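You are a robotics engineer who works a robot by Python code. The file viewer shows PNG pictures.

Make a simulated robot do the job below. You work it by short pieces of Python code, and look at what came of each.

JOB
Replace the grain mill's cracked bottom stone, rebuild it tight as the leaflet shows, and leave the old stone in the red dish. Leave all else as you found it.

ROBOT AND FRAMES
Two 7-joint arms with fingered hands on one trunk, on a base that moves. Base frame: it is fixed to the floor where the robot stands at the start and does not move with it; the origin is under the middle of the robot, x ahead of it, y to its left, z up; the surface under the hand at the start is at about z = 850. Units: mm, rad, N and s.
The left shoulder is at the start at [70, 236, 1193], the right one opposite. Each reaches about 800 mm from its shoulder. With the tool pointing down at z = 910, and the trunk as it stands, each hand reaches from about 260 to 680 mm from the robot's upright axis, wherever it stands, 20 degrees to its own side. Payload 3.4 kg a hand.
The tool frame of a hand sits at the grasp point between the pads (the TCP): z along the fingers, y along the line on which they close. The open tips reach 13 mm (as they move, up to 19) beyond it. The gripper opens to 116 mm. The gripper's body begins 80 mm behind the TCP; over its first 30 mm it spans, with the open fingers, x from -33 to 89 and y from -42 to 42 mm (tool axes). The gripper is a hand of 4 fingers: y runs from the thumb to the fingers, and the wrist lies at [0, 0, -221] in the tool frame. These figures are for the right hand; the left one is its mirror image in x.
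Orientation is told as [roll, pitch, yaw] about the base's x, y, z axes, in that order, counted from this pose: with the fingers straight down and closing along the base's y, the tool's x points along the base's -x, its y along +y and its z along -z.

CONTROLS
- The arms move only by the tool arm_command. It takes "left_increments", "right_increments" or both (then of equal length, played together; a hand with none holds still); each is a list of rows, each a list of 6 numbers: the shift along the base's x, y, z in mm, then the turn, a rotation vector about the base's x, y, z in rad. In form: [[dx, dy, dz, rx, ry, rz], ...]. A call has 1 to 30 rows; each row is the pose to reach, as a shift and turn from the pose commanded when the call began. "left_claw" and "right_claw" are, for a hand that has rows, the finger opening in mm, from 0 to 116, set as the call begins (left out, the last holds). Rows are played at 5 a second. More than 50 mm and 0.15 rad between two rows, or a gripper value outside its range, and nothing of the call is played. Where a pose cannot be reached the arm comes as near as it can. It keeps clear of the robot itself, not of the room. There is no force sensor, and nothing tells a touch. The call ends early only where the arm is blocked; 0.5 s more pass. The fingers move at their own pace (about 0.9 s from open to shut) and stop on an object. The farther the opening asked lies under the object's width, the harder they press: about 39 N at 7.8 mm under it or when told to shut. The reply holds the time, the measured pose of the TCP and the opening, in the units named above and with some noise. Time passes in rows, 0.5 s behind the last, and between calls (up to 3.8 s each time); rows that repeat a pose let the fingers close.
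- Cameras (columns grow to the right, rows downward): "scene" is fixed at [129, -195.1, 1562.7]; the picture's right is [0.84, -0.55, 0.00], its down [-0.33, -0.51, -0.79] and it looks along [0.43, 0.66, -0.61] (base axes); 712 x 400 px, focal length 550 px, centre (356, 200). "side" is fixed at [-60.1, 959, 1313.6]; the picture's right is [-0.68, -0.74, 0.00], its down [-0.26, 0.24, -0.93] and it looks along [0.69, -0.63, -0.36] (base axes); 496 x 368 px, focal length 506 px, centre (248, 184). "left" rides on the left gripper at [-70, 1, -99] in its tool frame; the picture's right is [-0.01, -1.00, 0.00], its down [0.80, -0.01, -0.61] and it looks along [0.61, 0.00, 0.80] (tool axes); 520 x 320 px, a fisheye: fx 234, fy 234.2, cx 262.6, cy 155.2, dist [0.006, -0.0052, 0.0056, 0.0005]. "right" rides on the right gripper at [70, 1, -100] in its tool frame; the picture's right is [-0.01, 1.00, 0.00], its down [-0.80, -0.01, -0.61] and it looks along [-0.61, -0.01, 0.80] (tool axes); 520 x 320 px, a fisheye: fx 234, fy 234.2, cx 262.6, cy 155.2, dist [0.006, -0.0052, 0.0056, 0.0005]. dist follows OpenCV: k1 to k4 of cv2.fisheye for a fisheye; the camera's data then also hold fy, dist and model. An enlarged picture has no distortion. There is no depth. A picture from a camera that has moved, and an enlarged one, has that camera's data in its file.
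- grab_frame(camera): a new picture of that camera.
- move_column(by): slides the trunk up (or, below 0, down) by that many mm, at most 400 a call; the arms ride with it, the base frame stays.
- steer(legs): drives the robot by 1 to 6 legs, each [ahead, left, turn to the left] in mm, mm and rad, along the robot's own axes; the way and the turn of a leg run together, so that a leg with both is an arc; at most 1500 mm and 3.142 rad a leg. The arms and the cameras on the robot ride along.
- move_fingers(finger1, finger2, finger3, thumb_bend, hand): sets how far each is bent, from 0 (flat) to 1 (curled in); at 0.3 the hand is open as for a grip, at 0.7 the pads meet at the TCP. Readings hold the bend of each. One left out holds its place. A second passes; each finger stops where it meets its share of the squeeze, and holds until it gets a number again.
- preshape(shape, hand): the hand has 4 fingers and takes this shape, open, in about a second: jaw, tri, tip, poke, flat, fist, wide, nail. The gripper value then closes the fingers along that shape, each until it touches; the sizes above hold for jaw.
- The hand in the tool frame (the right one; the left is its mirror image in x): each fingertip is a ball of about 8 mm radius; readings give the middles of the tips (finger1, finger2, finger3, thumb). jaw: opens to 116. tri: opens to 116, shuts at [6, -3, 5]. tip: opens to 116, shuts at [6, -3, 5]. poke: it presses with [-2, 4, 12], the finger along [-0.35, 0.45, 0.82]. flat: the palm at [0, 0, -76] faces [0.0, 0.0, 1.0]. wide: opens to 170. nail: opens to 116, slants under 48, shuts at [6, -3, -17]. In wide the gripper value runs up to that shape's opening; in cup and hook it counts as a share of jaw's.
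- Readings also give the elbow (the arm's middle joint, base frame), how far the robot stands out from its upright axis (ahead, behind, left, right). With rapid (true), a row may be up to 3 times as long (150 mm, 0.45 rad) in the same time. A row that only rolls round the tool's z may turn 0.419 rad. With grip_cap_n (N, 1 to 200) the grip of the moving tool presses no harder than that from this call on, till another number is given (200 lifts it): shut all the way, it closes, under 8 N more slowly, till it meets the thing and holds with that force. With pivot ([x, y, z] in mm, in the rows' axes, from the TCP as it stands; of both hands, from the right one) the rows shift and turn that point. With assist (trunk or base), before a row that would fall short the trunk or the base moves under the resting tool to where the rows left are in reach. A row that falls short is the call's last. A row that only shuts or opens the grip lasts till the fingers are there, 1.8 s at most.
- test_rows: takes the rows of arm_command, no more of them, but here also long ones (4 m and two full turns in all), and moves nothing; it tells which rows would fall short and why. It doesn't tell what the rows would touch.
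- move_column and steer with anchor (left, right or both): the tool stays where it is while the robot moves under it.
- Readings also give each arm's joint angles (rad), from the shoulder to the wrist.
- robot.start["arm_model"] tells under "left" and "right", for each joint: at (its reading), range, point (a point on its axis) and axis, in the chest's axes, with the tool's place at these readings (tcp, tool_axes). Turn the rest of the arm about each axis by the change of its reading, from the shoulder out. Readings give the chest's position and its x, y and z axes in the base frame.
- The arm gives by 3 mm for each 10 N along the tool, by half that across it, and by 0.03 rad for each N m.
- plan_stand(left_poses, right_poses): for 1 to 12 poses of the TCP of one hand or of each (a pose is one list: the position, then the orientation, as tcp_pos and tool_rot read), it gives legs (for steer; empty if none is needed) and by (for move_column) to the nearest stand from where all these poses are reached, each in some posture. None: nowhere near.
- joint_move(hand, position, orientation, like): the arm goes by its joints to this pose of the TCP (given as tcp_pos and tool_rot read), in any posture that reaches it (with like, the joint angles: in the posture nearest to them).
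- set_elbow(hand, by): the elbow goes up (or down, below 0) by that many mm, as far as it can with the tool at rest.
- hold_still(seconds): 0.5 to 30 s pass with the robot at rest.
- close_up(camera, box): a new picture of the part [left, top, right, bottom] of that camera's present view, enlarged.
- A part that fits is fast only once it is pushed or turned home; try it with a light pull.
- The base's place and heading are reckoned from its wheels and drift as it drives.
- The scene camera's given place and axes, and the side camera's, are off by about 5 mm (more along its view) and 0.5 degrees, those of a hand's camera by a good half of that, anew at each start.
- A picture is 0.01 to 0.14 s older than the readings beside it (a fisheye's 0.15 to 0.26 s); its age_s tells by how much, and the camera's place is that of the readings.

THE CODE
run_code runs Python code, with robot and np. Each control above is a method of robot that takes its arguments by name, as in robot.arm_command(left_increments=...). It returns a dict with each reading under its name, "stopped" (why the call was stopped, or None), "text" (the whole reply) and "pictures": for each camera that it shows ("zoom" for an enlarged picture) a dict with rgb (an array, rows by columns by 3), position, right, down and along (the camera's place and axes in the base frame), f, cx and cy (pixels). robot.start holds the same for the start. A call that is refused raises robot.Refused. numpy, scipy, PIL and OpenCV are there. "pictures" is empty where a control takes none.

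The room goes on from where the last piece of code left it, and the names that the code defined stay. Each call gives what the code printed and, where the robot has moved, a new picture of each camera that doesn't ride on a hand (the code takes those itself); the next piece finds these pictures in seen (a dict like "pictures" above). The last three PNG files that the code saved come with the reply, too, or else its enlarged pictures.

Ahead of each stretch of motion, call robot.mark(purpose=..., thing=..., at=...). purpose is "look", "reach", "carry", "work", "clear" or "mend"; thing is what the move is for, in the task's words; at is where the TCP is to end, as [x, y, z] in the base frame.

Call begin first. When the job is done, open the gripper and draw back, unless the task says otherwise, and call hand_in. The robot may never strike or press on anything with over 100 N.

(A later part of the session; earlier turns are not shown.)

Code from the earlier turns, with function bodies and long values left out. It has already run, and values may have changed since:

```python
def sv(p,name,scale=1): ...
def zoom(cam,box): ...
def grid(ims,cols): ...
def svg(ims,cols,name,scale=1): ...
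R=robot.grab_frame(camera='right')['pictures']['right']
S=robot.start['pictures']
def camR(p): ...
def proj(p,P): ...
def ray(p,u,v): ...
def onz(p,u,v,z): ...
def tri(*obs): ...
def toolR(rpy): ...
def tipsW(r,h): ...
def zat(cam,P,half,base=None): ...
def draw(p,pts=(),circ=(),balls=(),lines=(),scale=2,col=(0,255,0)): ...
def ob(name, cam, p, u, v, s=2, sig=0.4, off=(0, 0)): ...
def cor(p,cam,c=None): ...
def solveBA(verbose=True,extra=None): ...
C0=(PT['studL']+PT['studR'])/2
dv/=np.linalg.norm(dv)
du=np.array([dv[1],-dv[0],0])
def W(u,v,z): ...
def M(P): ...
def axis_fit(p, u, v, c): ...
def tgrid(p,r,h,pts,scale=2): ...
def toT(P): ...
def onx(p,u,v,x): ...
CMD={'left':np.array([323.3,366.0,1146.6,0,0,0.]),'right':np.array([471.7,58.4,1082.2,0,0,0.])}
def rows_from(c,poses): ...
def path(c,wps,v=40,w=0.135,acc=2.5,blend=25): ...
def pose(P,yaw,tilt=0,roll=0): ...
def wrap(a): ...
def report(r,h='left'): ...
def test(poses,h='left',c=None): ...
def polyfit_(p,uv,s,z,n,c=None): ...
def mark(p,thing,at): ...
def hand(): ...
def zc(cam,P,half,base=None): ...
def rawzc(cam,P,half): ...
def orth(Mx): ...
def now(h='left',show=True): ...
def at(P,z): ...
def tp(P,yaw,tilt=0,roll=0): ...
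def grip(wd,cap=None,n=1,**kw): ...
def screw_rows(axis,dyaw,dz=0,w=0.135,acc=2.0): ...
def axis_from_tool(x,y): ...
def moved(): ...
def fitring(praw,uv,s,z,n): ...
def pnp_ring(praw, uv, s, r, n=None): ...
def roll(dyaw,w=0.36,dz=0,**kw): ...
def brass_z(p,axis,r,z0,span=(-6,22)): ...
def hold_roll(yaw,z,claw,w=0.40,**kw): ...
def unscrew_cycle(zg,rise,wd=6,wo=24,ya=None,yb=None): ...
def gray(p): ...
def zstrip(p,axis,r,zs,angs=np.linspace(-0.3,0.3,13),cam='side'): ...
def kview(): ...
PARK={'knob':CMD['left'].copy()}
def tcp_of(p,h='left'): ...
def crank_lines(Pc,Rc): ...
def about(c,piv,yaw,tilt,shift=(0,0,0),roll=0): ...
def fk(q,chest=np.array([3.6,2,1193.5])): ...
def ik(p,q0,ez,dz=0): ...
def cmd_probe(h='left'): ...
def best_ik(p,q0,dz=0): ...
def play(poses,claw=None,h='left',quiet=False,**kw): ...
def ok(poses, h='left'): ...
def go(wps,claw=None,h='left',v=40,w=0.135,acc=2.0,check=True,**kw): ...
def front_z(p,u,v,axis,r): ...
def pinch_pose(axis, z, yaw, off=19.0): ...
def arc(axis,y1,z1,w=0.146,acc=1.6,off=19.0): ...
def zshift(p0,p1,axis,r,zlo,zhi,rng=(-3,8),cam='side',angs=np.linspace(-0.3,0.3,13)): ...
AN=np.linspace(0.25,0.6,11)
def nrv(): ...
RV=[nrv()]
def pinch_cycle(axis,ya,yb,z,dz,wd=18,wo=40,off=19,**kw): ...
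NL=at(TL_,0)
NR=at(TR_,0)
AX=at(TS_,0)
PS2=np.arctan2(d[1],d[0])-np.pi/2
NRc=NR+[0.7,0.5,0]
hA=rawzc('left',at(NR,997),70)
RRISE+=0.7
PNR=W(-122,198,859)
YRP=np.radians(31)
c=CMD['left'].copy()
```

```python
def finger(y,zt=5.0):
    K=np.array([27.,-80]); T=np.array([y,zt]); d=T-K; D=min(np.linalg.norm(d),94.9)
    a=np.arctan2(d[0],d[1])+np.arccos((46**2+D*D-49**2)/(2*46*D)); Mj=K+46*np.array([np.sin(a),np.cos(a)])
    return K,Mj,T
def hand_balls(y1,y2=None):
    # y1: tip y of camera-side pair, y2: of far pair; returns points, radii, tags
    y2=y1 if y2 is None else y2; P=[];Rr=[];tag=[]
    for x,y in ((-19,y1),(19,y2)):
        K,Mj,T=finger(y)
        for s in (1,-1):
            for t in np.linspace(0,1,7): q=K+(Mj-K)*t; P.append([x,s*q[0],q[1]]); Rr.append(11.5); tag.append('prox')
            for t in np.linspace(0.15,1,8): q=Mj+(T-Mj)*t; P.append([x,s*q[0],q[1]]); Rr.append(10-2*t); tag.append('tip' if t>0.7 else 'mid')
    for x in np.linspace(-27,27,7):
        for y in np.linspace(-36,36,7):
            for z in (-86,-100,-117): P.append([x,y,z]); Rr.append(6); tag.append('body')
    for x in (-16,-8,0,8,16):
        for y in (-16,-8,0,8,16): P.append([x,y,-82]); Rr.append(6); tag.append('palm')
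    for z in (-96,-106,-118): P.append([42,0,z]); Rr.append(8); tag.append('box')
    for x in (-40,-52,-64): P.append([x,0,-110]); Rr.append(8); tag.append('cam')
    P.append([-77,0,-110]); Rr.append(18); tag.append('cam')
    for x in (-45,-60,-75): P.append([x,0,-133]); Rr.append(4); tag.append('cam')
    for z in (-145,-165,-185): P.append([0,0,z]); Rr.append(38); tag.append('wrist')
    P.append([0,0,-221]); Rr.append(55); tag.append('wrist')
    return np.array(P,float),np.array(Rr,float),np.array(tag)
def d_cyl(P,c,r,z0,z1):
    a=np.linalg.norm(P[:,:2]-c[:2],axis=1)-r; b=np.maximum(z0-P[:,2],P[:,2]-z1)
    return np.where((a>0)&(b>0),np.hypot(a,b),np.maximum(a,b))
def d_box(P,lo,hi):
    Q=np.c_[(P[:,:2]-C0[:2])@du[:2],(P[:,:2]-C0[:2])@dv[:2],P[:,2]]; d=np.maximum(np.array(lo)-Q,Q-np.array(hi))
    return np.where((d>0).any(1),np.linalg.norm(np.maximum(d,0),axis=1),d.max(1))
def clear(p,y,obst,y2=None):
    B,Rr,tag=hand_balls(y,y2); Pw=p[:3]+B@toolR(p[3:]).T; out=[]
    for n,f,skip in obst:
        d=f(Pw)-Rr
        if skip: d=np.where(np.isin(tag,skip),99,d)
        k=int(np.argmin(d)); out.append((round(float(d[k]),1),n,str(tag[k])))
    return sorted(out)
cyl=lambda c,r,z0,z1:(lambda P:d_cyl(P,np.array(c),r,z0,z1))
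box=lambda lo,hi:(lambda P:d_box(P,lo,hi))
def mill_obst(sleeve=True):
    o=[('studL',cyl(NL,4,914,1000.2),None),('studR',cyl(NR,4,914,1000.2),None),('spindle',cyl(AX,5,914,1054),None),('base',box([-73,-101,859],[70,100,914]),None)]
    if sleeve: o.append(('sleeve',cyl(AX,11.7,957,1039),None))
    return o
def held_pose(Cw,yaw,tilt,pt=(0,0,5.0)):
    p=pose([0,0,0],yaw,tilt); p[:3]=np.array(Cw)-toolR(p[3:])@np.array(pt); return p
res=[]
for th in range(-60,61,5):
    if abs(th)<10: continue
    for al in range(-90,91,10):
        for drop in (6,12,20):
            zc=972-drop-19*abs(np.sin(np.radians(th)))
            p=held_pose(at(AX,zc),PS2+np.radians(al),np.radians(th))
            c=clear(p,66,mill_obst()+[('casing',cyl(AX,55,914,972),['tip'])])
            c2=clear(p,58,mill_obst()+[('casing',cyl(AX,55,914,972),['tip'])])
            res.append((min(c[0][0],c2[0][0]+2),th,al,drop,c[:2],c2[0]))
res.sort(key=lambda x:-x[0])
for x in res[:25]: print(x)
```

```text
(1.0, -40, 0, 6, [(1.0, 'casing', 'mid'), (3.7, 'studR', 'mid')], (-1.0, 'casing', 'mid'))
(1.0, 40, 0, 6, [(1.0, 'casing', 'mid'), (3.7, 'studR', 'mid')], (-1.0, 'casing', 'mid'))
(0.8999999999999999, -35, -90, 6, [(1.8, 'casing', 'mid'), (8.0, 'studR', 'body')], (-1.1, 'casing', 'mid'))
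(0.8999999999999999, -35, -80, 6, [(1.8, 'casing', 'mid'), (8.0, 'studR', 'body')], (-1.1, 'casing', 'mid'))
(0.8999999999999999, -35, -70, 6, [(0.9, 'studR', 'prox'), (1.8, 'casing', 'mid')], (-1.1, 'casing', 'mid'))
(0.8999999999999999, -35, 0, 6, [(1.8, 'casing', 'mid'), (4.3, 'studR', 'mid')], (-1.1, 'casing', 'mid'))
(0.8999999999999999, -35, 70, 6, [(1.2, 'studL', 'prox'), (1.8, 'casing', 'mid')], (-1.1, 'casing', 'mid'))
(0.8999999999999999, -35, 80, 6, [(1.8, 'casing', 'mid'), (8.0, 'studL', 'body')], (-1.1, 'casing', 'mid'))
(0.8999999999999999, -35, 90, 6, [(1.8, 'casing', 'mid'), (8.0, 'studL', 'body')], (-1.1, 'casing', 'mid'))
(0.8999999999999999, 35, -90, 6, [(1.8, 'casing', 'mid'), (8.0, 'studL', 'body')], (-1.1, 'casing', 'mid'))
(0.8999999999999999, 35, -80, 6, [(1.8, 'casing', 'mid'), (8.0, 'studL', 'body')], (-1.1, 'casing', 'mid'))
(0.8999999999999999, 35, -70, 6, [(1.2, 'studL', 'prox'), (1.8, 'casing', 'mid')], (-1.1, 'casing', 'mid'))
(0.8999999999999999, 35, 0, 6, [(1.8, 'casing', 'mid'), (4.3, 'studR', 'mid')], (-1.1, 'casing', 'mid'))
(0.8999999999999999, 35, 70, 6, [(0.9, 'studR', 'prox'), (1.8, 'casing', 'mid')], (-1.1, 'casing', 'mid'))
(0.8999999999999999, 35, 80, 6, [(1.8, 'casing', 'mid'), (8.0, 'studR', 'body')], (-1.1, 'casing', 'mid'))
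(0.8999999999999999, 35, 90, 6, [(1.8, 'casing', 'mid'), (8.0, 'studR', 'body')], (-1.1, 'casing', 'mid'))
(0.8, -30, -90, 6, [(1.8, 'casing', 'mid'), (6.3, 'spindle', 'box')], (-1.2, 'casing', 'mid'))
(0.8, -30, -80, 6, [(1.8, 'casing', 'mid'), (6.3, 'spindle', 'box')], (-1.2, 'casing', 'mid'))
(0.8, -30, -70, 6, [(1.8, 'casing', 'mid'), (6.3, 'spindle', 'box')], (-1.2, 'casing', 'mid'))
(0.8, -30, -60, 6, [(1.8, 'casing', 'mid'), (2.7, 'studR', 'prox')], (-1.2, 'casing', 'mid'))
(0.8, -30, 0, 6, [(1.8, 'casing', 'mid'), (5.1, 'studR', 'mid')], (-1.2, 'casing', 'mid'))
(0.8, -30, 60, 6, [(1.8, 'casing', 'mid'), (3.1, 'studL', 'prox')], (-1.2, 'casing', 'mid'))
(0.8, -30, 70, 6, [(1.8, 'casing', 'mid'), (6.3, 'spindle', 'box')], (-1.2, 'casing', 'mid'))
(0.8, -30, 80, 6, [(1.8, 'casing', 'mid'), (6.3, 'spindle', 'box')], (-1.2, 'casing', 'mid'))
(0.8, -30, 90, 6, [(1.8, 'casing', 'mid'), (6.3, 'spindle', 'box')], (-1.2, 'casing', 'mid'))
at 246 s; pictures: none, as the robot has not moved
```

```python
res=[]
for th in range(-70,71,5):
    if abs(th)<10: continue
    for al in range(-90,91,10):
        for drop in (6,10,16):
            zc=972-drop-19*abs(np.sin(np.radians(th)))
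            p=held_pose(at(AX,zc),PS2+np.radians(al),np.radians(th))
            c=clear(p,66,mill_obst()+[('casing',cyl(AX,55,914,972),['tip','mid'])])
            res.append((c[0][0],th,al,drop,c[:3]))
res.sort(key=lambda x:-x[0])
for x in res[:16]: print(x)
print([x for x in res if x[2]==0][:6])
print('stones')
res=[]
for th in range(-80,81,5):
    if abs(th)<25: continue
    for al in (-60,-45,-30,0,30,45,60):
        xo=19 if th>0 else -19
        p=held_pose(at(AX,929),PS2+np.radians(al),np.radians(th),(xo,0,5))
        c=clear(p,54,mill_obst(False))
        res.append((c[1][0] if c[0][1]=='base' and c[0][2]=='tip' else c[0][0],th,al,c[:4]))
for x in res:
    if x[2] in (0,30) : print(x)
```

```text
(8.3, 30, -90, 6, [(8.3, 'sleeve', 'body'), (8.4, 'casing', 'prox'), (11.1, 'spindle', 'body')])
(8.3, 30, -80, 6, [(8.3, 'sleeve', 'body'), (8.4, 'casing', 'prox'), (11.1, 'spindle', 'body')])
(8.3, 30, -70, 6, [(8.3, 'sleeve', 'body'), (8.4, 'casing', 'prox'), (9.1, 'studL', 'prox')])
(8.3, 30, 70, 6, [(8.3, 'sleeve', 'body'), (8.4, 'casing', 'prox'), (8.8, 'studR', 'prox')])
(8.3, 30, 80, 6, [(8.3, 'sleeve', 'body'), (8.4, 'casing', 'prox'), (11.1, 'spindle', 'body')])
(8.3, 30, 90, 6, [(8.3, 'sleeve', 'body'), (8.4, 'casing', 'prox'), (11.1, 'spindle', 'body')])
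(6.3, -30, -90, 6, [(6.3, 'spindle', 'box'), (8.3, 'sleeve', 'body'), (8.4, 'casing', 'prox')])
(6.3, -30, -80, 6, [(6.3, 'spindle', 'box'), (8.3, 'sleeve', 'body'), (8.4, 'casing', 'prox')])
(6.3, -30, -70, 6, [(6.3, 'spindle', 'box'), (8.3, 'sleeve', 'body'), (8.4, 'casing', 'prox')])
(6.3, -30, 70, 6, [(6.3, 'spindle', 'box'), (8.3, 'sleeve', 'body'), (8.4, 'casing', 'prox')])
(6.3, -30, 80, 6, [(6.3, 'spindle', 'box'), (8.3, 'sleeve', 'body'), (8.4, 'casing', 'prox')])
(6.3, -30, 90, 6, [(6.3, 'spindle', 'box'), (8.3, 'sleeve', 'body'), (8.4, 'casing', 'prox')])
(5.9, -35, -90, 6, [(5.9, 'casing', 'prox'), (8.0, 'studR', 'body'), (12.2, 'spindle', 'box')])
(5.9, -35, -80, 6, [(5.9, 'casing', 'prox'), (8.0, 'studR', 'body'), (12.2, 'spindle', 'box')])
(5.9, -35, 80, 6, [(5.9, 'casing', 'prox'), (8.0, 'studL', 'body'), (12.2, 'spindle', 'box')])
(5.9, -35, 90, 6, [(5.9, 'casing', 'prox'), (8.0, 'studL', 'body'), (12.2, 'spindle', 'box')])
[(5.1, -30, 0, 6, [(5.1, 'studR', 'mid'), (5.6, 'studL', 'mid'), (6.3, 'spindle', 'box')]), (5.1, 30, 0, 6, [(5.1, 'studR', 'mid'), (5.6, 'studL', 'mid'), (8.3, 'sleeve', 'body')]), (5.1, 30, 0, 10, [(5.1, 'studR', 'mid'), (5.4, 'casing', 'prox'), (5.6, 'studL', 'mid')]), (4.3, -35, 0, 6, [(4.3, 'studR', 'mid'), (4.8, 'studL', 'mid'), (5.9, 'casing', 'prox')]), (4.3, 35, 0, 6, [(4.3, 'studR', 'mid'), (4.8, 'studL', 'mid'), (5.9, 'casing', 'prox')]), (3.7, -40, 0, 6, [(3.7, 'studR', 'mid'), (4.2, 'studL', 'tip'), (4.5, 'casing', 'prox')])]
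stones
(11.1, -80, 0, [(7.0, 'base', 'tip'), (11.1, 'studR', 'tip'), (11.6, 'studL', 'tip'), (41.0, 'spindle', 'tip')])
(-3.3, -80, 30, [(-3.3, 'studL', 'prox'), (7.0, 'base', 'tip'), (22.7, 'studR', 'tip'), (41.0, 'spindle', 'tip')])
(10.7, -75, 0, [(7.0, 'base', 'tip'), (10.7, 'studR', 'tip'), (11.2, 'studL', 'tip'), (40.9, 'spindle', 'tip')])
(-3.5, -75, 30, [(-3.5, 'studL', 'prox'), (7.0, 'base', 'tip'), (19.7, 'studR', 'tip'), (40.9, 'spindle', 'tip')])
(10.5, -70, 0, [(7.0, 'base', 'tip'), (10.5, 'studR', 'mid'), (11.0, 'studL', 'mid'), (40.9, 'spindle', 'tip')])
(-2.1, -70, 30, [(-2.1, 'studL', 'prox'), (7.0, 'base', 'tip'), (16.9, 'studR', 'tip'), (40.9, 'spindle', 'tip')])
(10.2, -65, 0, [(7.0, 'base', 'tip'), (10.2, 'studR', 'mid'), (10.7, 'studL', 'mid'), (40.9, 'spindle', 'mid')])
(-2.4, -65, 30, [(-2.4, 'studL', 'prox'), (7.0, 'base', 'tip'), (14.2, 'studR', 'tip'), (40.9, 'spindle', 'mid')])
(9.8, -60, 0, [(7.0, 'base', 'tip'), (9.8, 'studR', 'mid'), (10.3, 'studL', 'mid'), (40.3, 'spindle', 'prox')])
(-3.1, -60, 30, [(-3.1, 'studL', 'prox'), (7.0, 'base', 'tip'), (11.7, 'studR', 'tip'), (40.3, 'spindle', 'prox')])
(9.4, -55, 0, [(7.0, 'base', 'tip'), (9.4, 'studR', 'mid'), (10.0, 'studL', 'mid'), (34.7, 'spindle', 'box')])
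(-3.5, -55, 30, [(-3.5, 'studL', 'prox'), (7.0, 'base', 'tip'), (9.4, 'studR', 'tip'), (34.7, 'spindle', 'box')])
(9.0, -50, 0, [(7.0, 'base', 'tip'), (9.0, 'studR', 'mid'), (9.6, 'studL', 'mid'), (25.2, 'spindle', 'box')])
(-3.5, -50, 30, [(-3.5, 'studL', 'prox'), (7.0, 'base', 'tip'), (7.4, 'studR', 'tip'), (25.2, 'spindle', 'box')])
(7.7, -45, 0, [(7.0, 'base', 'tip'), (7.7, 'studR', 'prox'), (8.2, 'studL', 'prox'), (15.3, 'spindle', 'box')])
(-2.8, -45, 30, [(-2.8, 'studL', 'prox'), (5.7, 'studR', 'tip'), (7.0, 'base', 'tip'), (15.3, 'spindle', 'box')])
(5.2, -40, 0, [(5.2, 'spindle', 'box'), (6.5, 'studR', 'prox'), (7.0, 'base', 'tip'), (7.0, 'studL', 'prox')])
(-1.4, -40, 30, [(-1.4, 'studL', 'prox'), (4.3, 'studR', 'tip'), (5.2, 'spindle', 'box'), (7.0, 'base', 'tip')])
(-5.0, -35, 0, [(-5.0, 'spindle', 'box'), (6.6, 'studR', 'prox'), (7.0, 'base', 'tip'), (7.1, 'studL', 'prox')])
(-5.0, -35, 30, [(-5.0, 'spindle', 'box'), (0.7, 'studL', 'prox'), (3.2, 'studR', 'tip'), (7.0, 'base', 'tip')])
(-10.7, -30, 0, [(-10.7, 'spindle', 'box'), (7.0, 'base', 'tip'), (7.9, 'studR', 'prox'), (8.4, 'studL', 'prox')])
(-10.7, -30, 30, [(-10.7, 'spindle', 'box'), (2.3, 'studR', 'tip'), (3.3, 'studL', 'prox'), (7.0, 'base', 'tip')])
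(-8.3, -25, 0, [(-8.3, 'spindle', 'body'), (7.0, 'base', 'tip'), (10.3, 'studR', 'prox'), (10.8, 'studL', 'prox')])
(-8.3, -25, 30, [(-8.3, 'spindle', 'body'), (1.8, 'studR', 'tip'), (6.4, 'studL', 'prox'), (7.0, 'base', 'tip')])
(-8.3, 25, 0, [(-8.3, 'spindle', 'body'), (7.0, 'base', 'tip'), (10.3, 'studR', 'prox'), (10.8, 'studL', 'prox')])
(-8.3, 25, 30, [(-8.3, 'spindle', 'body'), (2.3, 'studL', 'tip'), (5.9, 'studR', 'prox'), (7.0, 'base', 'tip')])
(-5.3, 30, 0, [(-5.3, 'spindle', 'body'), (7.0, 'base', 'tip'), (7.9, 'studR', 'prox'), (8.4, 'studL', 'prox')])
(-5.3, 30, 30, [(-5.3, 'spindle', 'body'), (2.8, 'studR', 'prox'), (2.9, 'studL', 'tip'), (7.0, 'base', 'tip')])
(2.3, 35, 0, [(2.3, 'spindle', 'cam'), (6.6, 'studR', 'prox'), (7.0, 'base', 'tip'), (7.1, 'studL', 'prox')])
(0.2, 35, 30, [(0.2, 'studR', 'prox'), (2.3, 'spindle', 'cam'), (3.7, 'studL', 'tip'), (7.0, 'base', 'tip')])
(6.5, 40, 0, [(6.5, 'studR', 'prox'), (6.8, 'spindle', 'cam'), (7.0, 'base', 'tip'), (7.0, 'studL', 'prox')])
(-1.9, 40, 30, [(-1.9, 'studR', 'prox'), (4.8, 'studL', 'tip'), (6.8, 'spindle', 'cam'), (7.0, 'base', 'tip')])
(7.6, 45, 0, [(7.0, 'base', 'tip'), (7.6, 'spindle', 'cam'), (7.7, 'studR', 'prox'), (8.2, 'studL', 'prox')])
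(-3.3, 45, 30, [(-3.3, 'studR', 'prox'), (6.2, 'studL', 'tip'), (7.0, 'base', 'tip'), (7.6, 'spindle', 'cam')])
(9.0, 50, 0, [(7.0, 'base', 'tip'), (9.0, 'studR', 'mid'), (9.6, 'studL', 'mid'), (13.0, 'spindle', 'cam')])
(-3.9, 50, 30, [(-3.9, 'studR', 'prox'), (7.0, 'base', 'tip'), (7.9, 'studL', 'tip'), (13.0, 'spindle', 'cam')])
(9.4, 55, 0, [(7.0, 'base', 'tip'), (9.4, 'studR', 'mid'), (10.0, 'studL', 'mid'), (21.4, 'spindle', 'cam')])
(-3.9, 55, 30, [(-3.9, 'studR', 'prox'), (7.0, 'base', 'tip'), (9.9, 'studL', 'tip'), (21.4, 'spindle', 'cam')])
(9.8, 60, 0, [(7.0, 'base', 'tip'), (9.8, 'studR', 'mid'), (10.3, 'studL', 'mid'), (31.1, 'spindle', 'cam')])
(-3.4, 60, 30, [(-3.4, 'studR', 'prox'), (7.0, 'base', 'tip'), (12.2, 'studL', 'tip'), (31.1, 'spindle', 'cam')])
(10.2, 65, 0, [(7.0, 'base', 'tip'), (10.2, 'studR', 'mid'), (10.7, 'studL', 'mid'), (40.9, 'spindle', 'mid')])
(-2.7, 65, 30, [(-2.7, 'studR', 'prox'), (7.0, 'base', 'tip'), (14.6, 'studL', 'tip'), (40.9, 'spindle', 'mid')])
(10.5, 70, 0, [(7.0, 'base', 'tip'), (10.5, 'studR', 'mid'), (11.0, 'studL', 'mid'), (40.9, 'spindle', 'tip')])
(-2.7, 70, 30, [(-2.7, 'studR', 'prox'), (7.0, 'base', 'tip'), (17.3, 'studL', 'tip'), (40.9, 'spindle', 'tip')])
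(10.7, 75, 0, [(7.0, 'base', 'tip'), (10.7, 'studR', 'tip'), (11.2, 'studL', 'tip'), (40.9, 'spindle', 'tip')])
(-3.9, 75, 30, [(-3.9, 'studR', 'prox'), (7.0, 'base', 'tip'), (20.2, 'studL', 'tip'), (40.9, 'spindle', 'tip')])
(11.1, 80, 0, [(7.0, 'base', 'tip'), (11.1, 'studR', 'tip'), (11.6, 'studL', 'tip'), (41.0, 'spindle', 'tip')])
(-3.6, 80, 30, [(-3.6, 'studR', 'prox'), (7.0, 'base', 'tip'), (23.1, 'studL', 'tip'), (41.0, 'spindle', 'tip')])
at 246 s; pictures: none, as the robot has not moved
```

```python
mark('clear','let go of the right brass nut',pinch_pose(PNR,930,YRP,-19))
play([CMD['left']],claw=42,quiet=True)
MA=zoom('scene',[305,185,420,275]); MB=zoom('side',[235,150,325,222])
ma=cor(MA,'scene')
PLO=np.array([[-16,95],[-50.3,40],[-57,0],[-50.3,-40],[-16,-95],[16,-95],[50.3,-40],[57,0],[50.3,40],[16,95],[-16,95]],float)
def plate_line(c,a,z):
    Rz=np.array([[np.cos(a),-np.sin(a)],[np.sin(a),np.cos(a)]]); return np.c_[c[:2]+PLO@Rz.T,np.full(len(PLO),z)]
sv({'rgb':draw(ma,lines=[plate_line(AX,PS2,981.7)],pts=[at(NL,1000.1),at(NR,1000.1),at(AX,1053.8)],scale=2)},'a.png')
YP=PS2-np.pi/2
mark('reach','cover plate',at(AX,985))
r=go([pinch_pose(PNR,935,YRP,-19),pose(W(-60,130,1060),-0.4),pose(at(AX,1092)+[0,12,0],YP+0.1),pose(at(AX+[0.8,1.0,0],1055),YP),(pose(at(AX+[0.8,1.0,0],1003),YP),20)],claw=116) if False else None
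```

```text
at 248 s; pictures: scene, side, a.png
```

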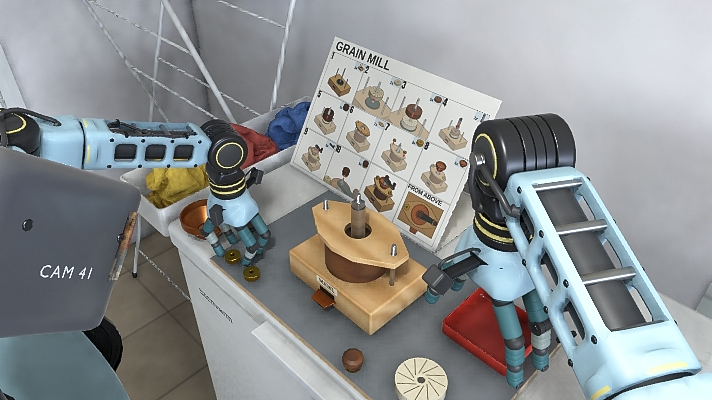

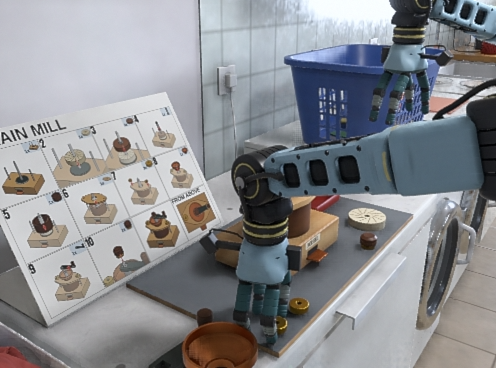

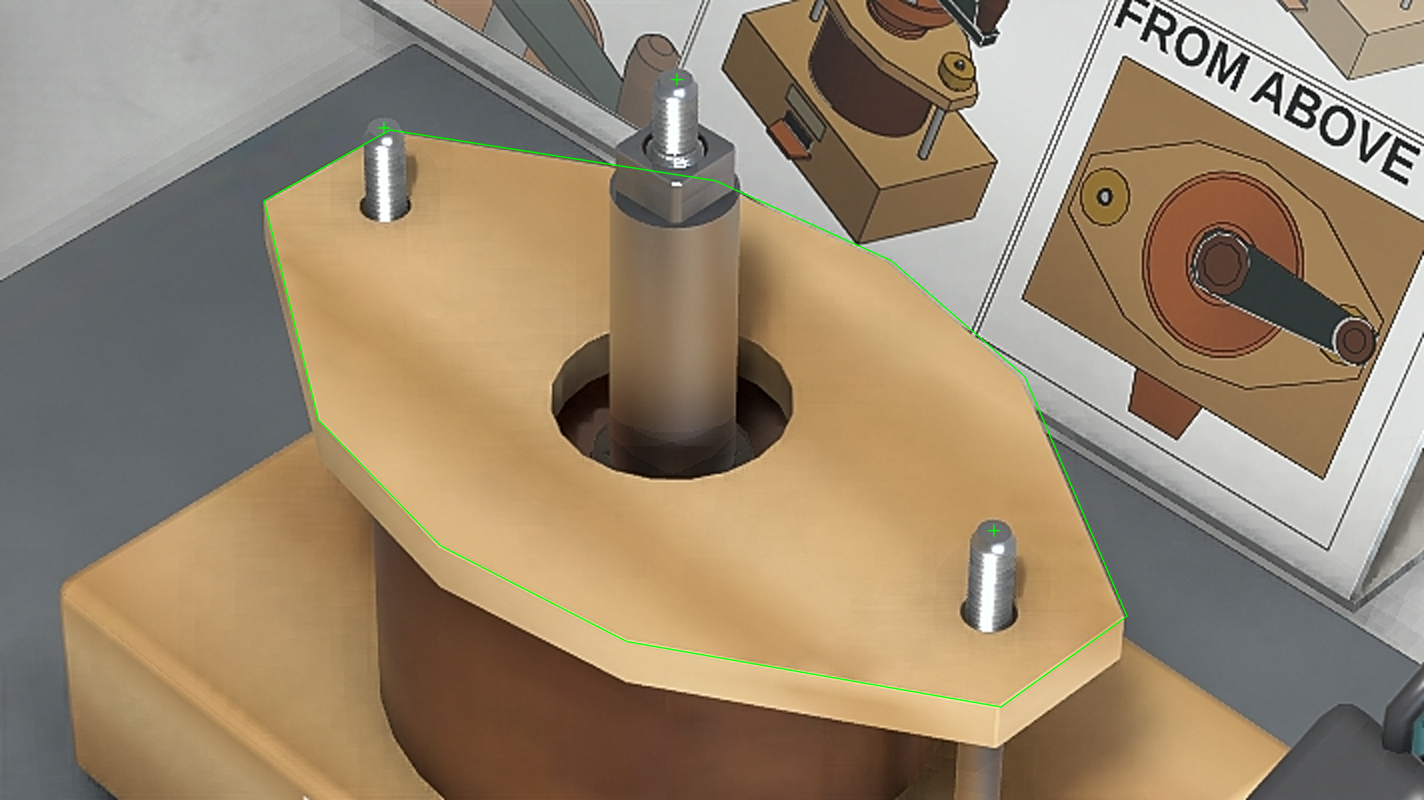

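```python
AXc=AX+[0.8,1.0,0]
r=go([pinch_pose(PNR,925,YRP,-19),pose(W(-95,190,955),0.35)],quiet=True)
r=go([pose(W(-55,120,1065),-0.5),pose(at(AXc,1092)+[0,10,0],YP+0.08),pose(at(AXc,1055),YP),(pose(at(AXc,1000),YP),20)],claw=116)
now()
h22=rawzc('left',at(AX,985),140); sv({'rgb':draw(cor(h22,'left'),lines=[plate_line(AX,PS2,981.7)],pts=[at(AX,1053.8)],scale=2.5)},'a.png')
T=tipsW(r,'left'); s22=zc('scene',at(AX,1000),50); sv({'rgb':draw(s22,balls=[(t,8) for t in T],scale=2)},'b.png')
s23=zc('side',at(AX,1010),50); sv({'rgb':draw(s23,balls=[(t,8) for t in T],scale=2.5)},'c.png')
```

```text
t 253.6 M [  0.3  -0.7 999.4] yaw -1.375 err [ 1.6 -0.1 -0.6] [ 0.    -0.001  0.003] w 115.8 stop None
   j [1.328, 1.073, -1.159, 1.545, 1.443, -1.759, 0.635] tips [[-19.0, 66.5, 4.8], [19.1, 65.2, 4.7], [18.9, -66.2, 4.7], [-18.4, -66.4, 5.0]]
now M [ -2.    0.4 999.2] err [-0.9  0.5 -0.8] [ 0.    -0.005  0.003]
Traceback (most recent call last):
  File "code71", line 7, in <module>
    T=tipsW(r,'left'); s22=zc('scene',at(AX,1000),50); sv({'rgb':draw(s22,balls=[(t,8) for t in T],scale=2)},'b.png')
                           ~~^^^^^^^^^^^^^^^^^^^^^^^^
TypeError: 'numpy.float64' object is not callable
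at 254 s; pictures: scene, side, a.png
```

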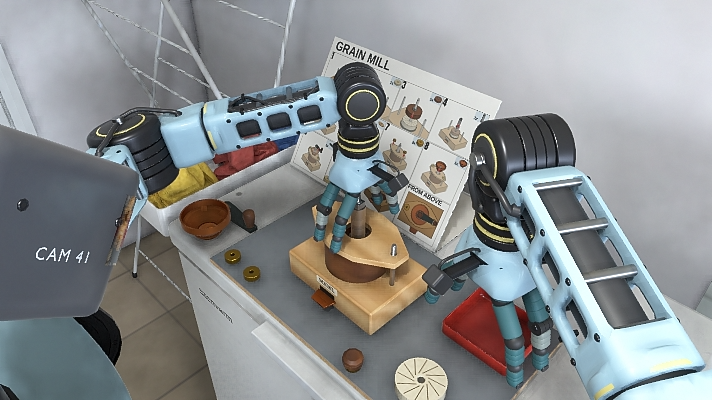

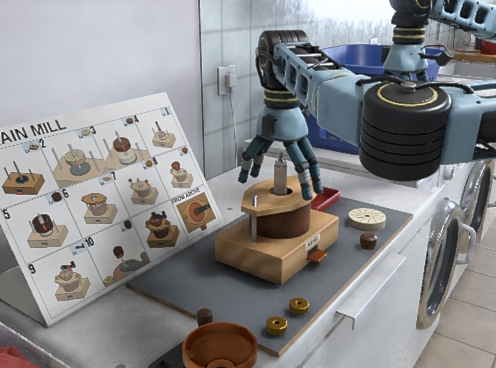

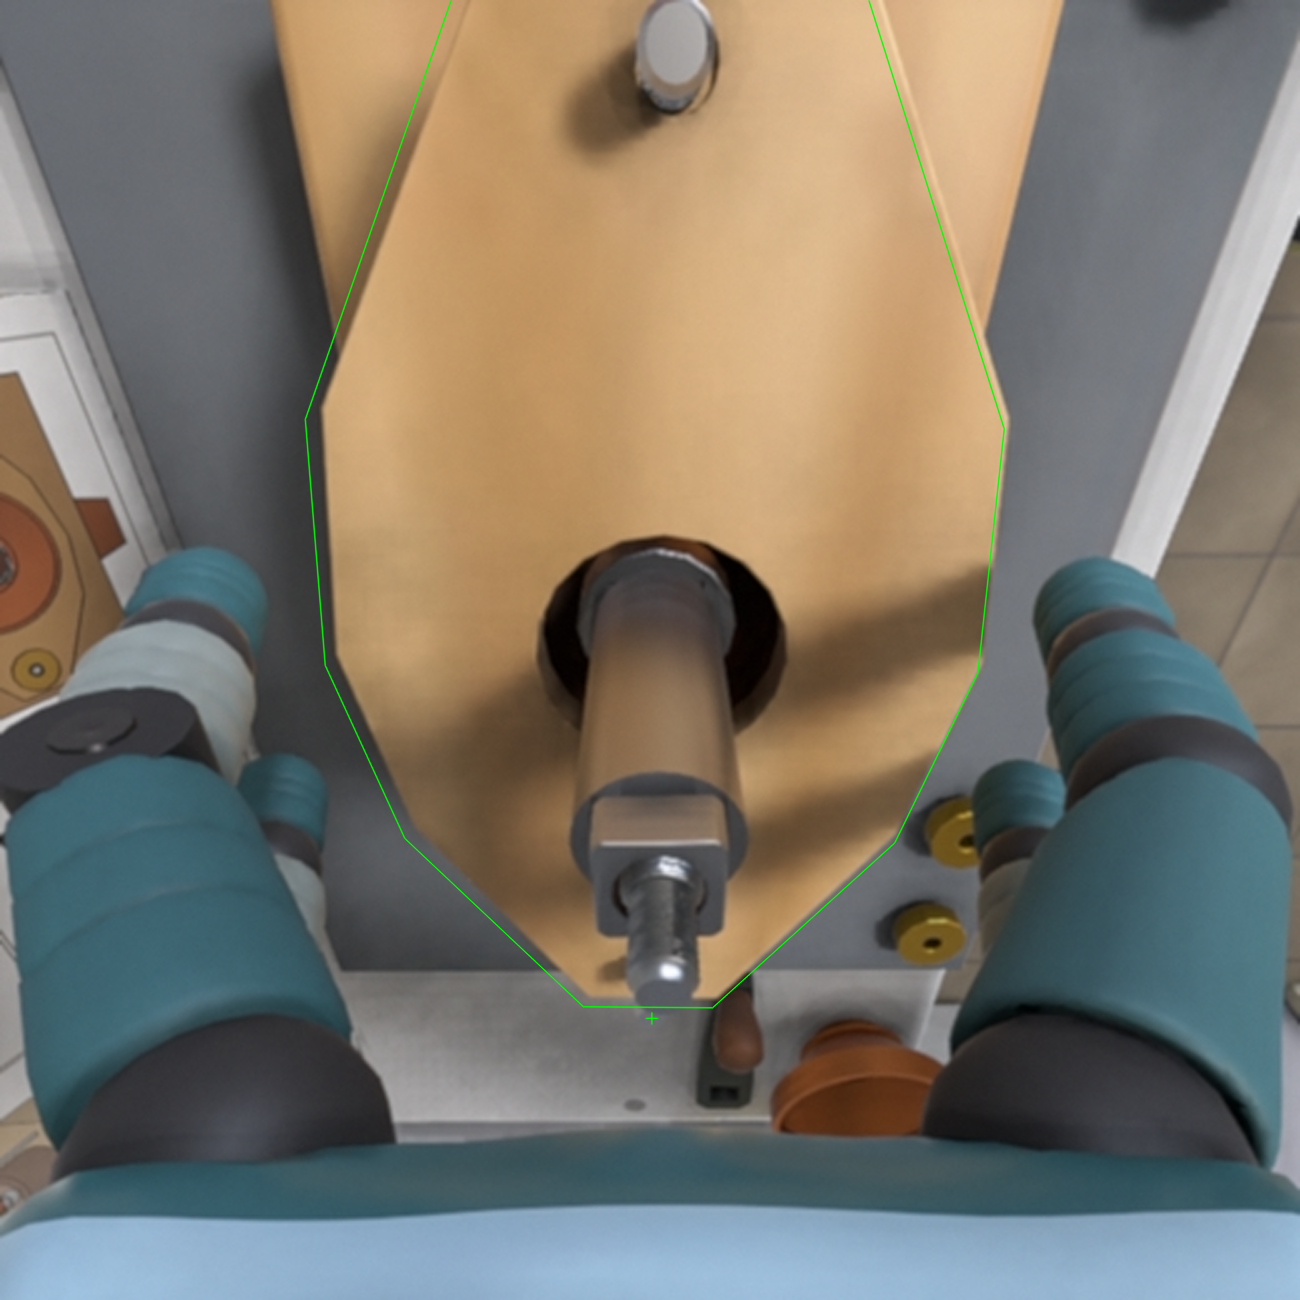

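```python
def zc(cam,P,half):
    return cor(rawzc(cam,P,half),cam)
AXc=AXc-1.3*du+[0,-0.5,0]
r=go([pose(at(AXc,984.6),YP)],v=7)
T=tipsW(r,'left'); print([M(t).round(1) for t in T])
s23=zc('side',at(AX,1010),50); sv({'rgb':draw(s23,balls=[(t,8) for t in T],scale=2.5)},'c.png')
r=grip(0,cap=22)
PLATE_GRIP=CMD['left'].copy()
h23=rawzc('left',at(AX,985),140); sv(h23,'a.png',2)
s22=zc('scene',at(AX,1000),50); sv(s22,'b.png',2)
```

```text
t 254.8 M [ -4.4  -0.6 984.7] yaw -1.375 err [-1.7 -0.3  0.1] [ 0.001 -0.003  0.003] w 115.8 stop None
   j [1.293, 1.087, -1.166, 1.567, 1.436, -1.723, 0.644] tips [[-19.0, 66.5, 4.8], [19.1, 65.2, 4.7], [18.9, -66.2, 4.7], [-18.4, -66.4, 5.0]]
[array([ 61.8, -20.8, 980.1]), array([ 61.1,  17.4, 980.2]), array([-70.3,  19.3, 979.8]), array([-71.1, -17.9, 979.5])]
t 256.1 M [ -3.5  -1.  984.1] yaw -1.375 err [-0.7 -0.4 -0.5] [ 0.001 -0.005 -0.001] w 105.0 stop None
   j [1.295, 1.086, -1.166, 1.566, 1.435, -1.723, 0.641] tips [[-19.2, 59.5, 5.6], [19.3, 59.2, 6.4], [19.0, -58.1, 4.7], [-19.3, -57.8, 4.2]]
at 256 s; pictures: scene, side, c.png, a.png, b.png
```

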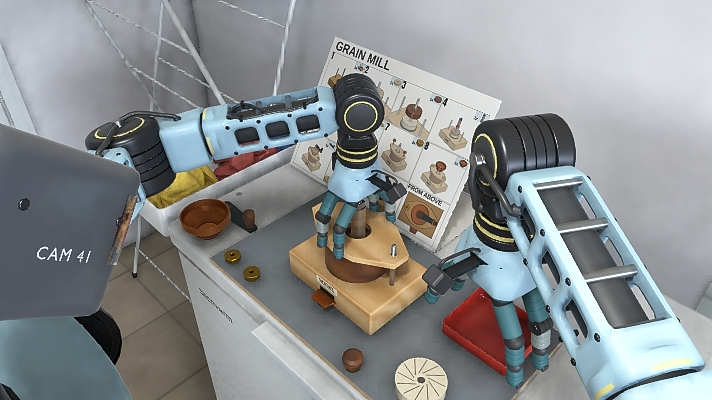

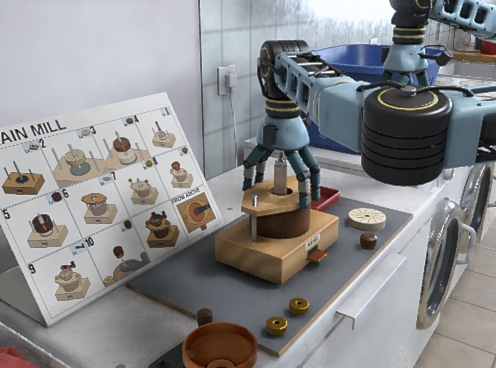

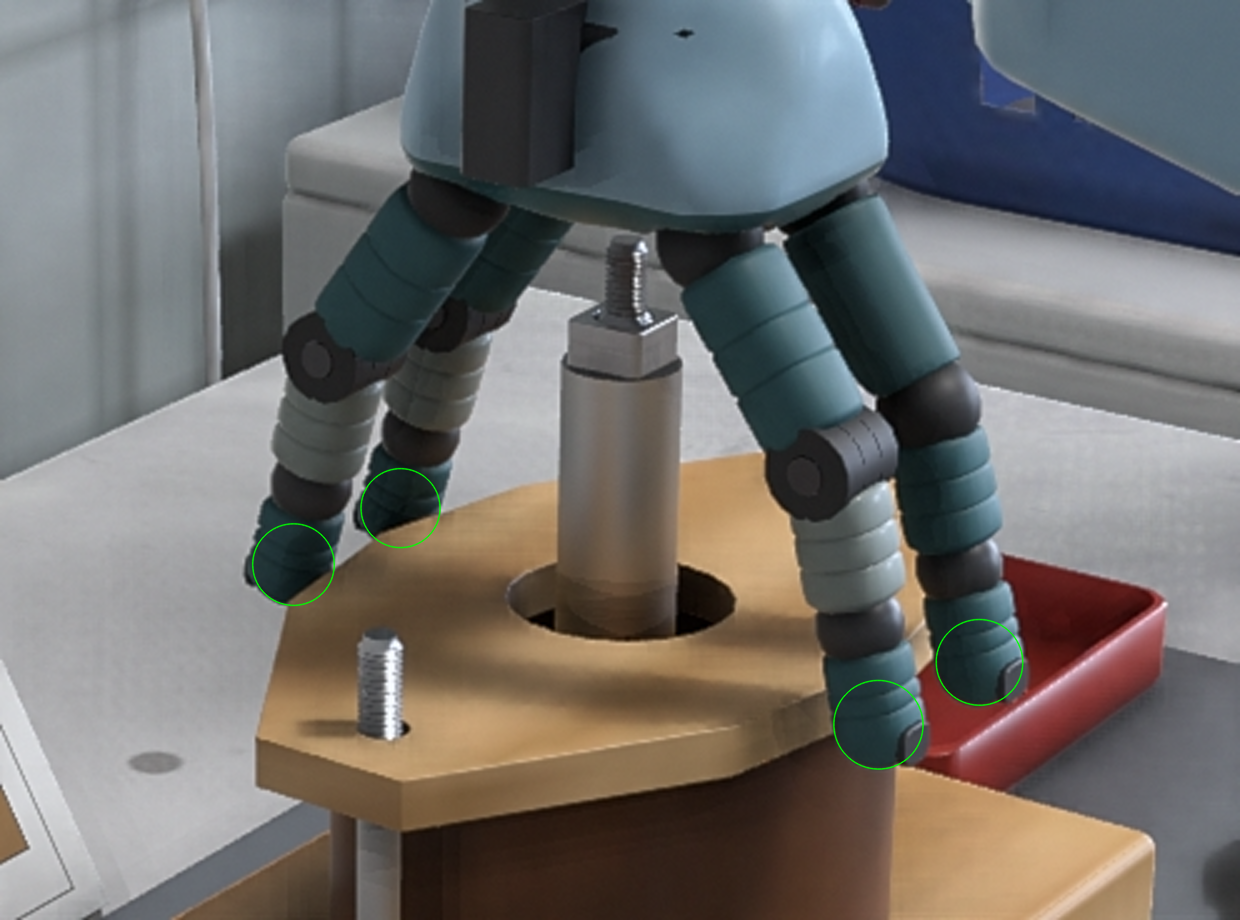

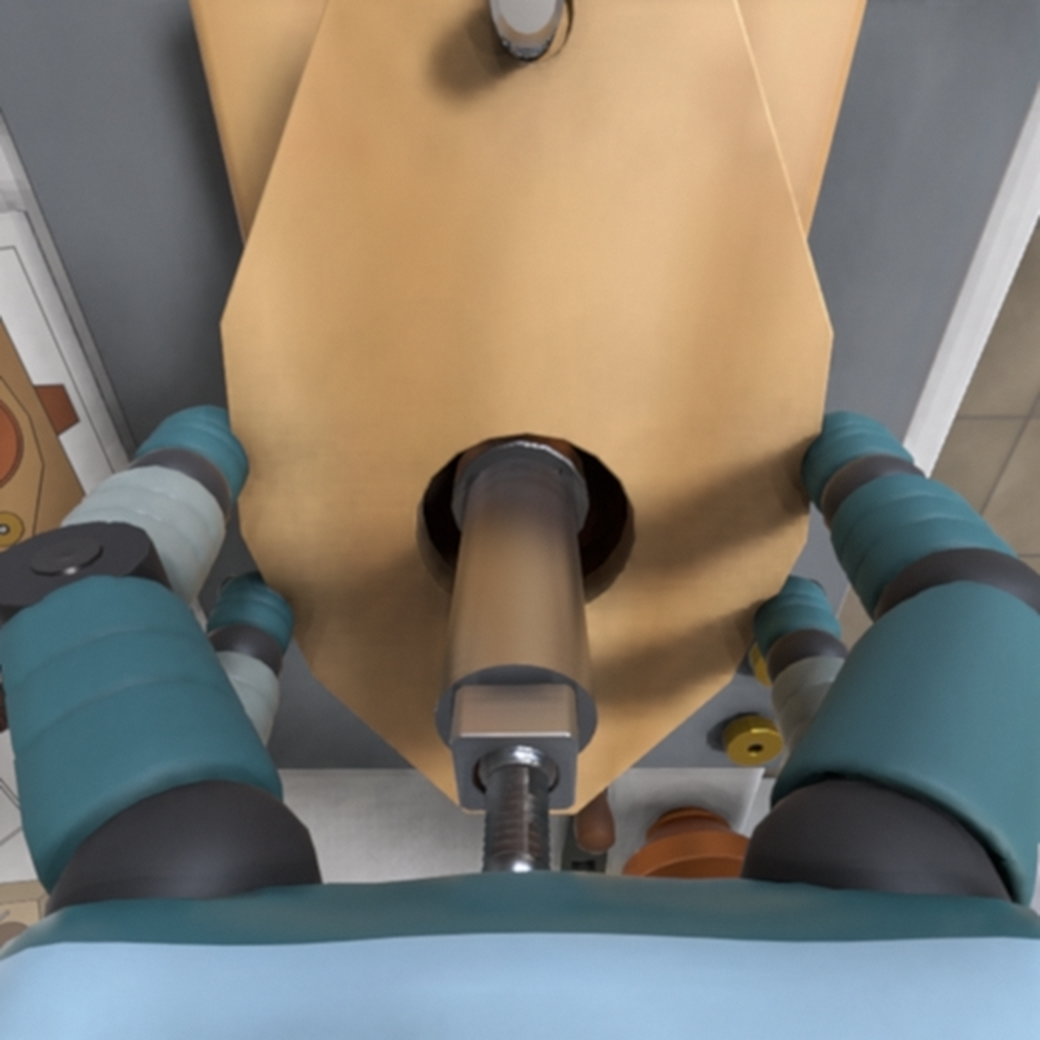

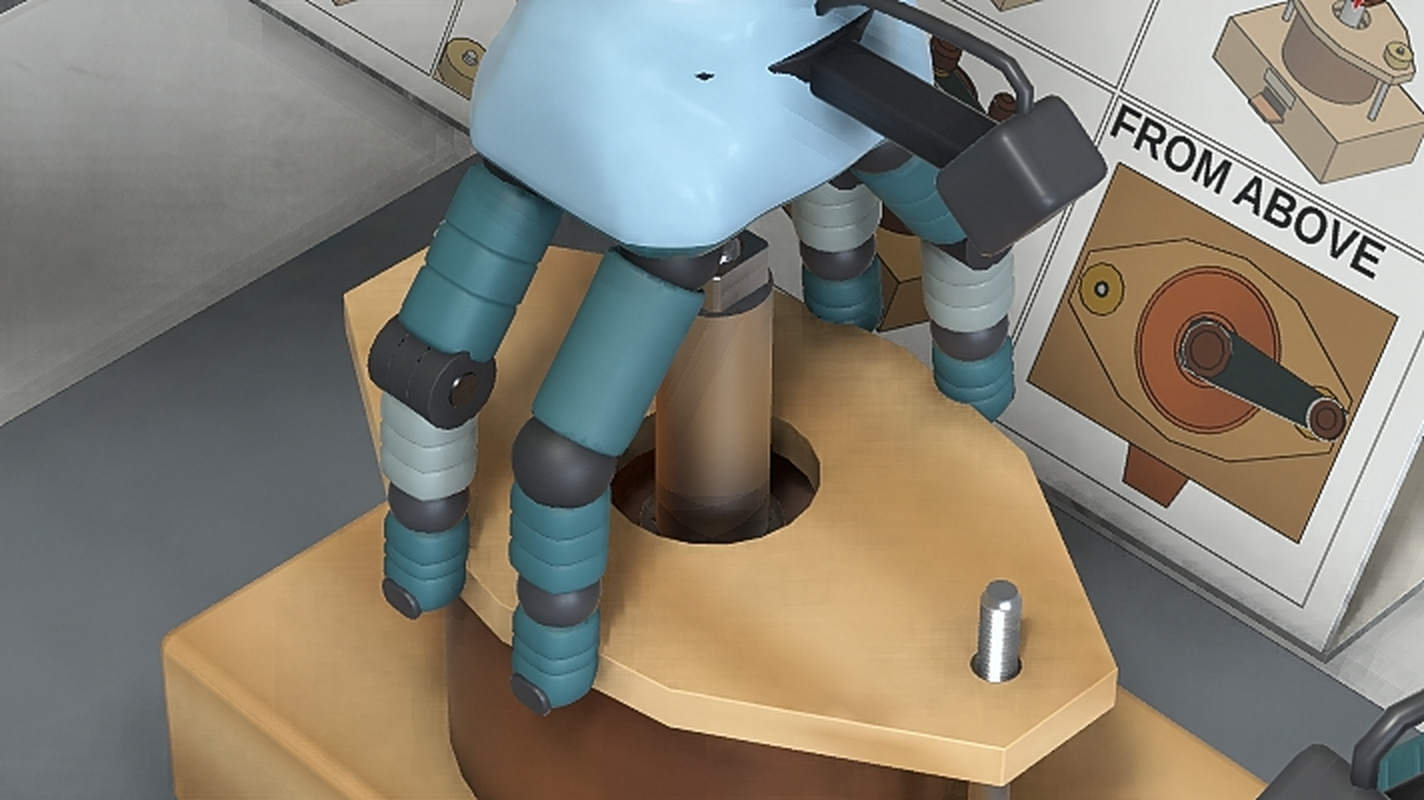

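```python
mark('carry','cover plate off the studs',at(AX,1080))
c=CMD['left'].copy(); c[:3]+=0.7*du; c[2]+=35; c2=c.copy(); c2[2]=1082
r=go([(c,7),(c2,22)])
PLATE_UP=CMD['left'].copy()
d_=cor(S['side'],'side'); r_=cor(R,'right')
print('basket foot',M(onz(d_,383,152,851)),M(onz(d_,310,146,851)),M(onz(d_,420,128,851)))
print('basket rim (z1090)',[M(onz(d_,u,v,1090)).round(0) for u,v in ((286,58),(440,68))])
PUa=zoom('side',[230,118,335,196]); sv(PUa,'a.png',2.5); PUb=zc('scene',at(AX,1060),52); sv(PUb,'b.png',2)
def both(lw,rw,v=40,w=0.135):
    pl=path(CMD['left'],lw,v,w,2.0); pr=path(CMD['right'],rw,v,w,2.0)
    n=max(len(pl),len(pr)); pl+= [pl[-1]]*(n-len(pl)); pr+=[pr[-1]]*(n-len(pr)); return pl,pr
RH=pose([300,-235,1085],0)
for yw,ce in ((PS2-np.pi,(-50,-392)),(PS2,(-50,-392))):
    pl,pr=both([pose(W(-60,-110,1082),YP+(yw-YP)*0.3),pose(W(ce[0]-10,ce[1]+20,980),YP+(yw-YP)*0.9),pose(W(*ce,890),yw),(pose(W(*ce,862),yw),8)],[RH])
    print(len(pl),robot.test_rows(left_increments=rows_from(CMD['left'],pl),right_increments=rows_from(CMD['right'],pr))['text'])
```

```text
t 258.7 M [  -1.2   -2.7 1083.4] yaw -1.375 err [ 1.2 -1.8  1.4] [-0.002 -0.001  0.002] w 104.9 stop None
   j [1.484, 1.026, -1.124, 1.492, 1.487, -1.932, 0.639] tips [[-19.2, 59.5, 5.6], [19.3, 59.2, 6.4], [19.0, -58.1, 4.7], [-19.3, -57.8, 4.2]]
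basket foot [  81.424 -731.855  851.   ] [ 292.829 -658.142  851.   ] [   80.533 -1082.057   851.   ]
basket rim (z1090) [array([ 496., -834., 1090.]), array([  -7., -905., 1090.])]
19 every row is in reach
left fingertips at the last pose, as now bent (base frame): [[537.0, -91.0, 856.0], [574.0, -83.0, 856.0], [551.0, 32.0, 857.0], [514.0, 25.0, 856.0]]
right fingertips at the last pose, as now bent (base frame): [[279.0, -171.0, 1080.0], [317.0, -171.0, 1080.0], [317.0, -303.0, 1080.0], [279.0, -303.0, 1080.0]]
19 every row is in reach
left fingertips at the last pose, as now bent (base frame): [[550.0, 34.0, 856.0], [513.0, 26.0, 856.0], [536.0, -89.0, 857.0], [573.0, -82.0, 856.0]]
right fingertips at the last pose, as now bent (base frame): [[279.0, -171.0, 1080.0], [317.0, -171.0, 1080.0], [317.0, -303.0, 1080.0], [279.0, -303.0, 1080.0]]
at 259 s; pictures: scene, side, a.png, b.png
```

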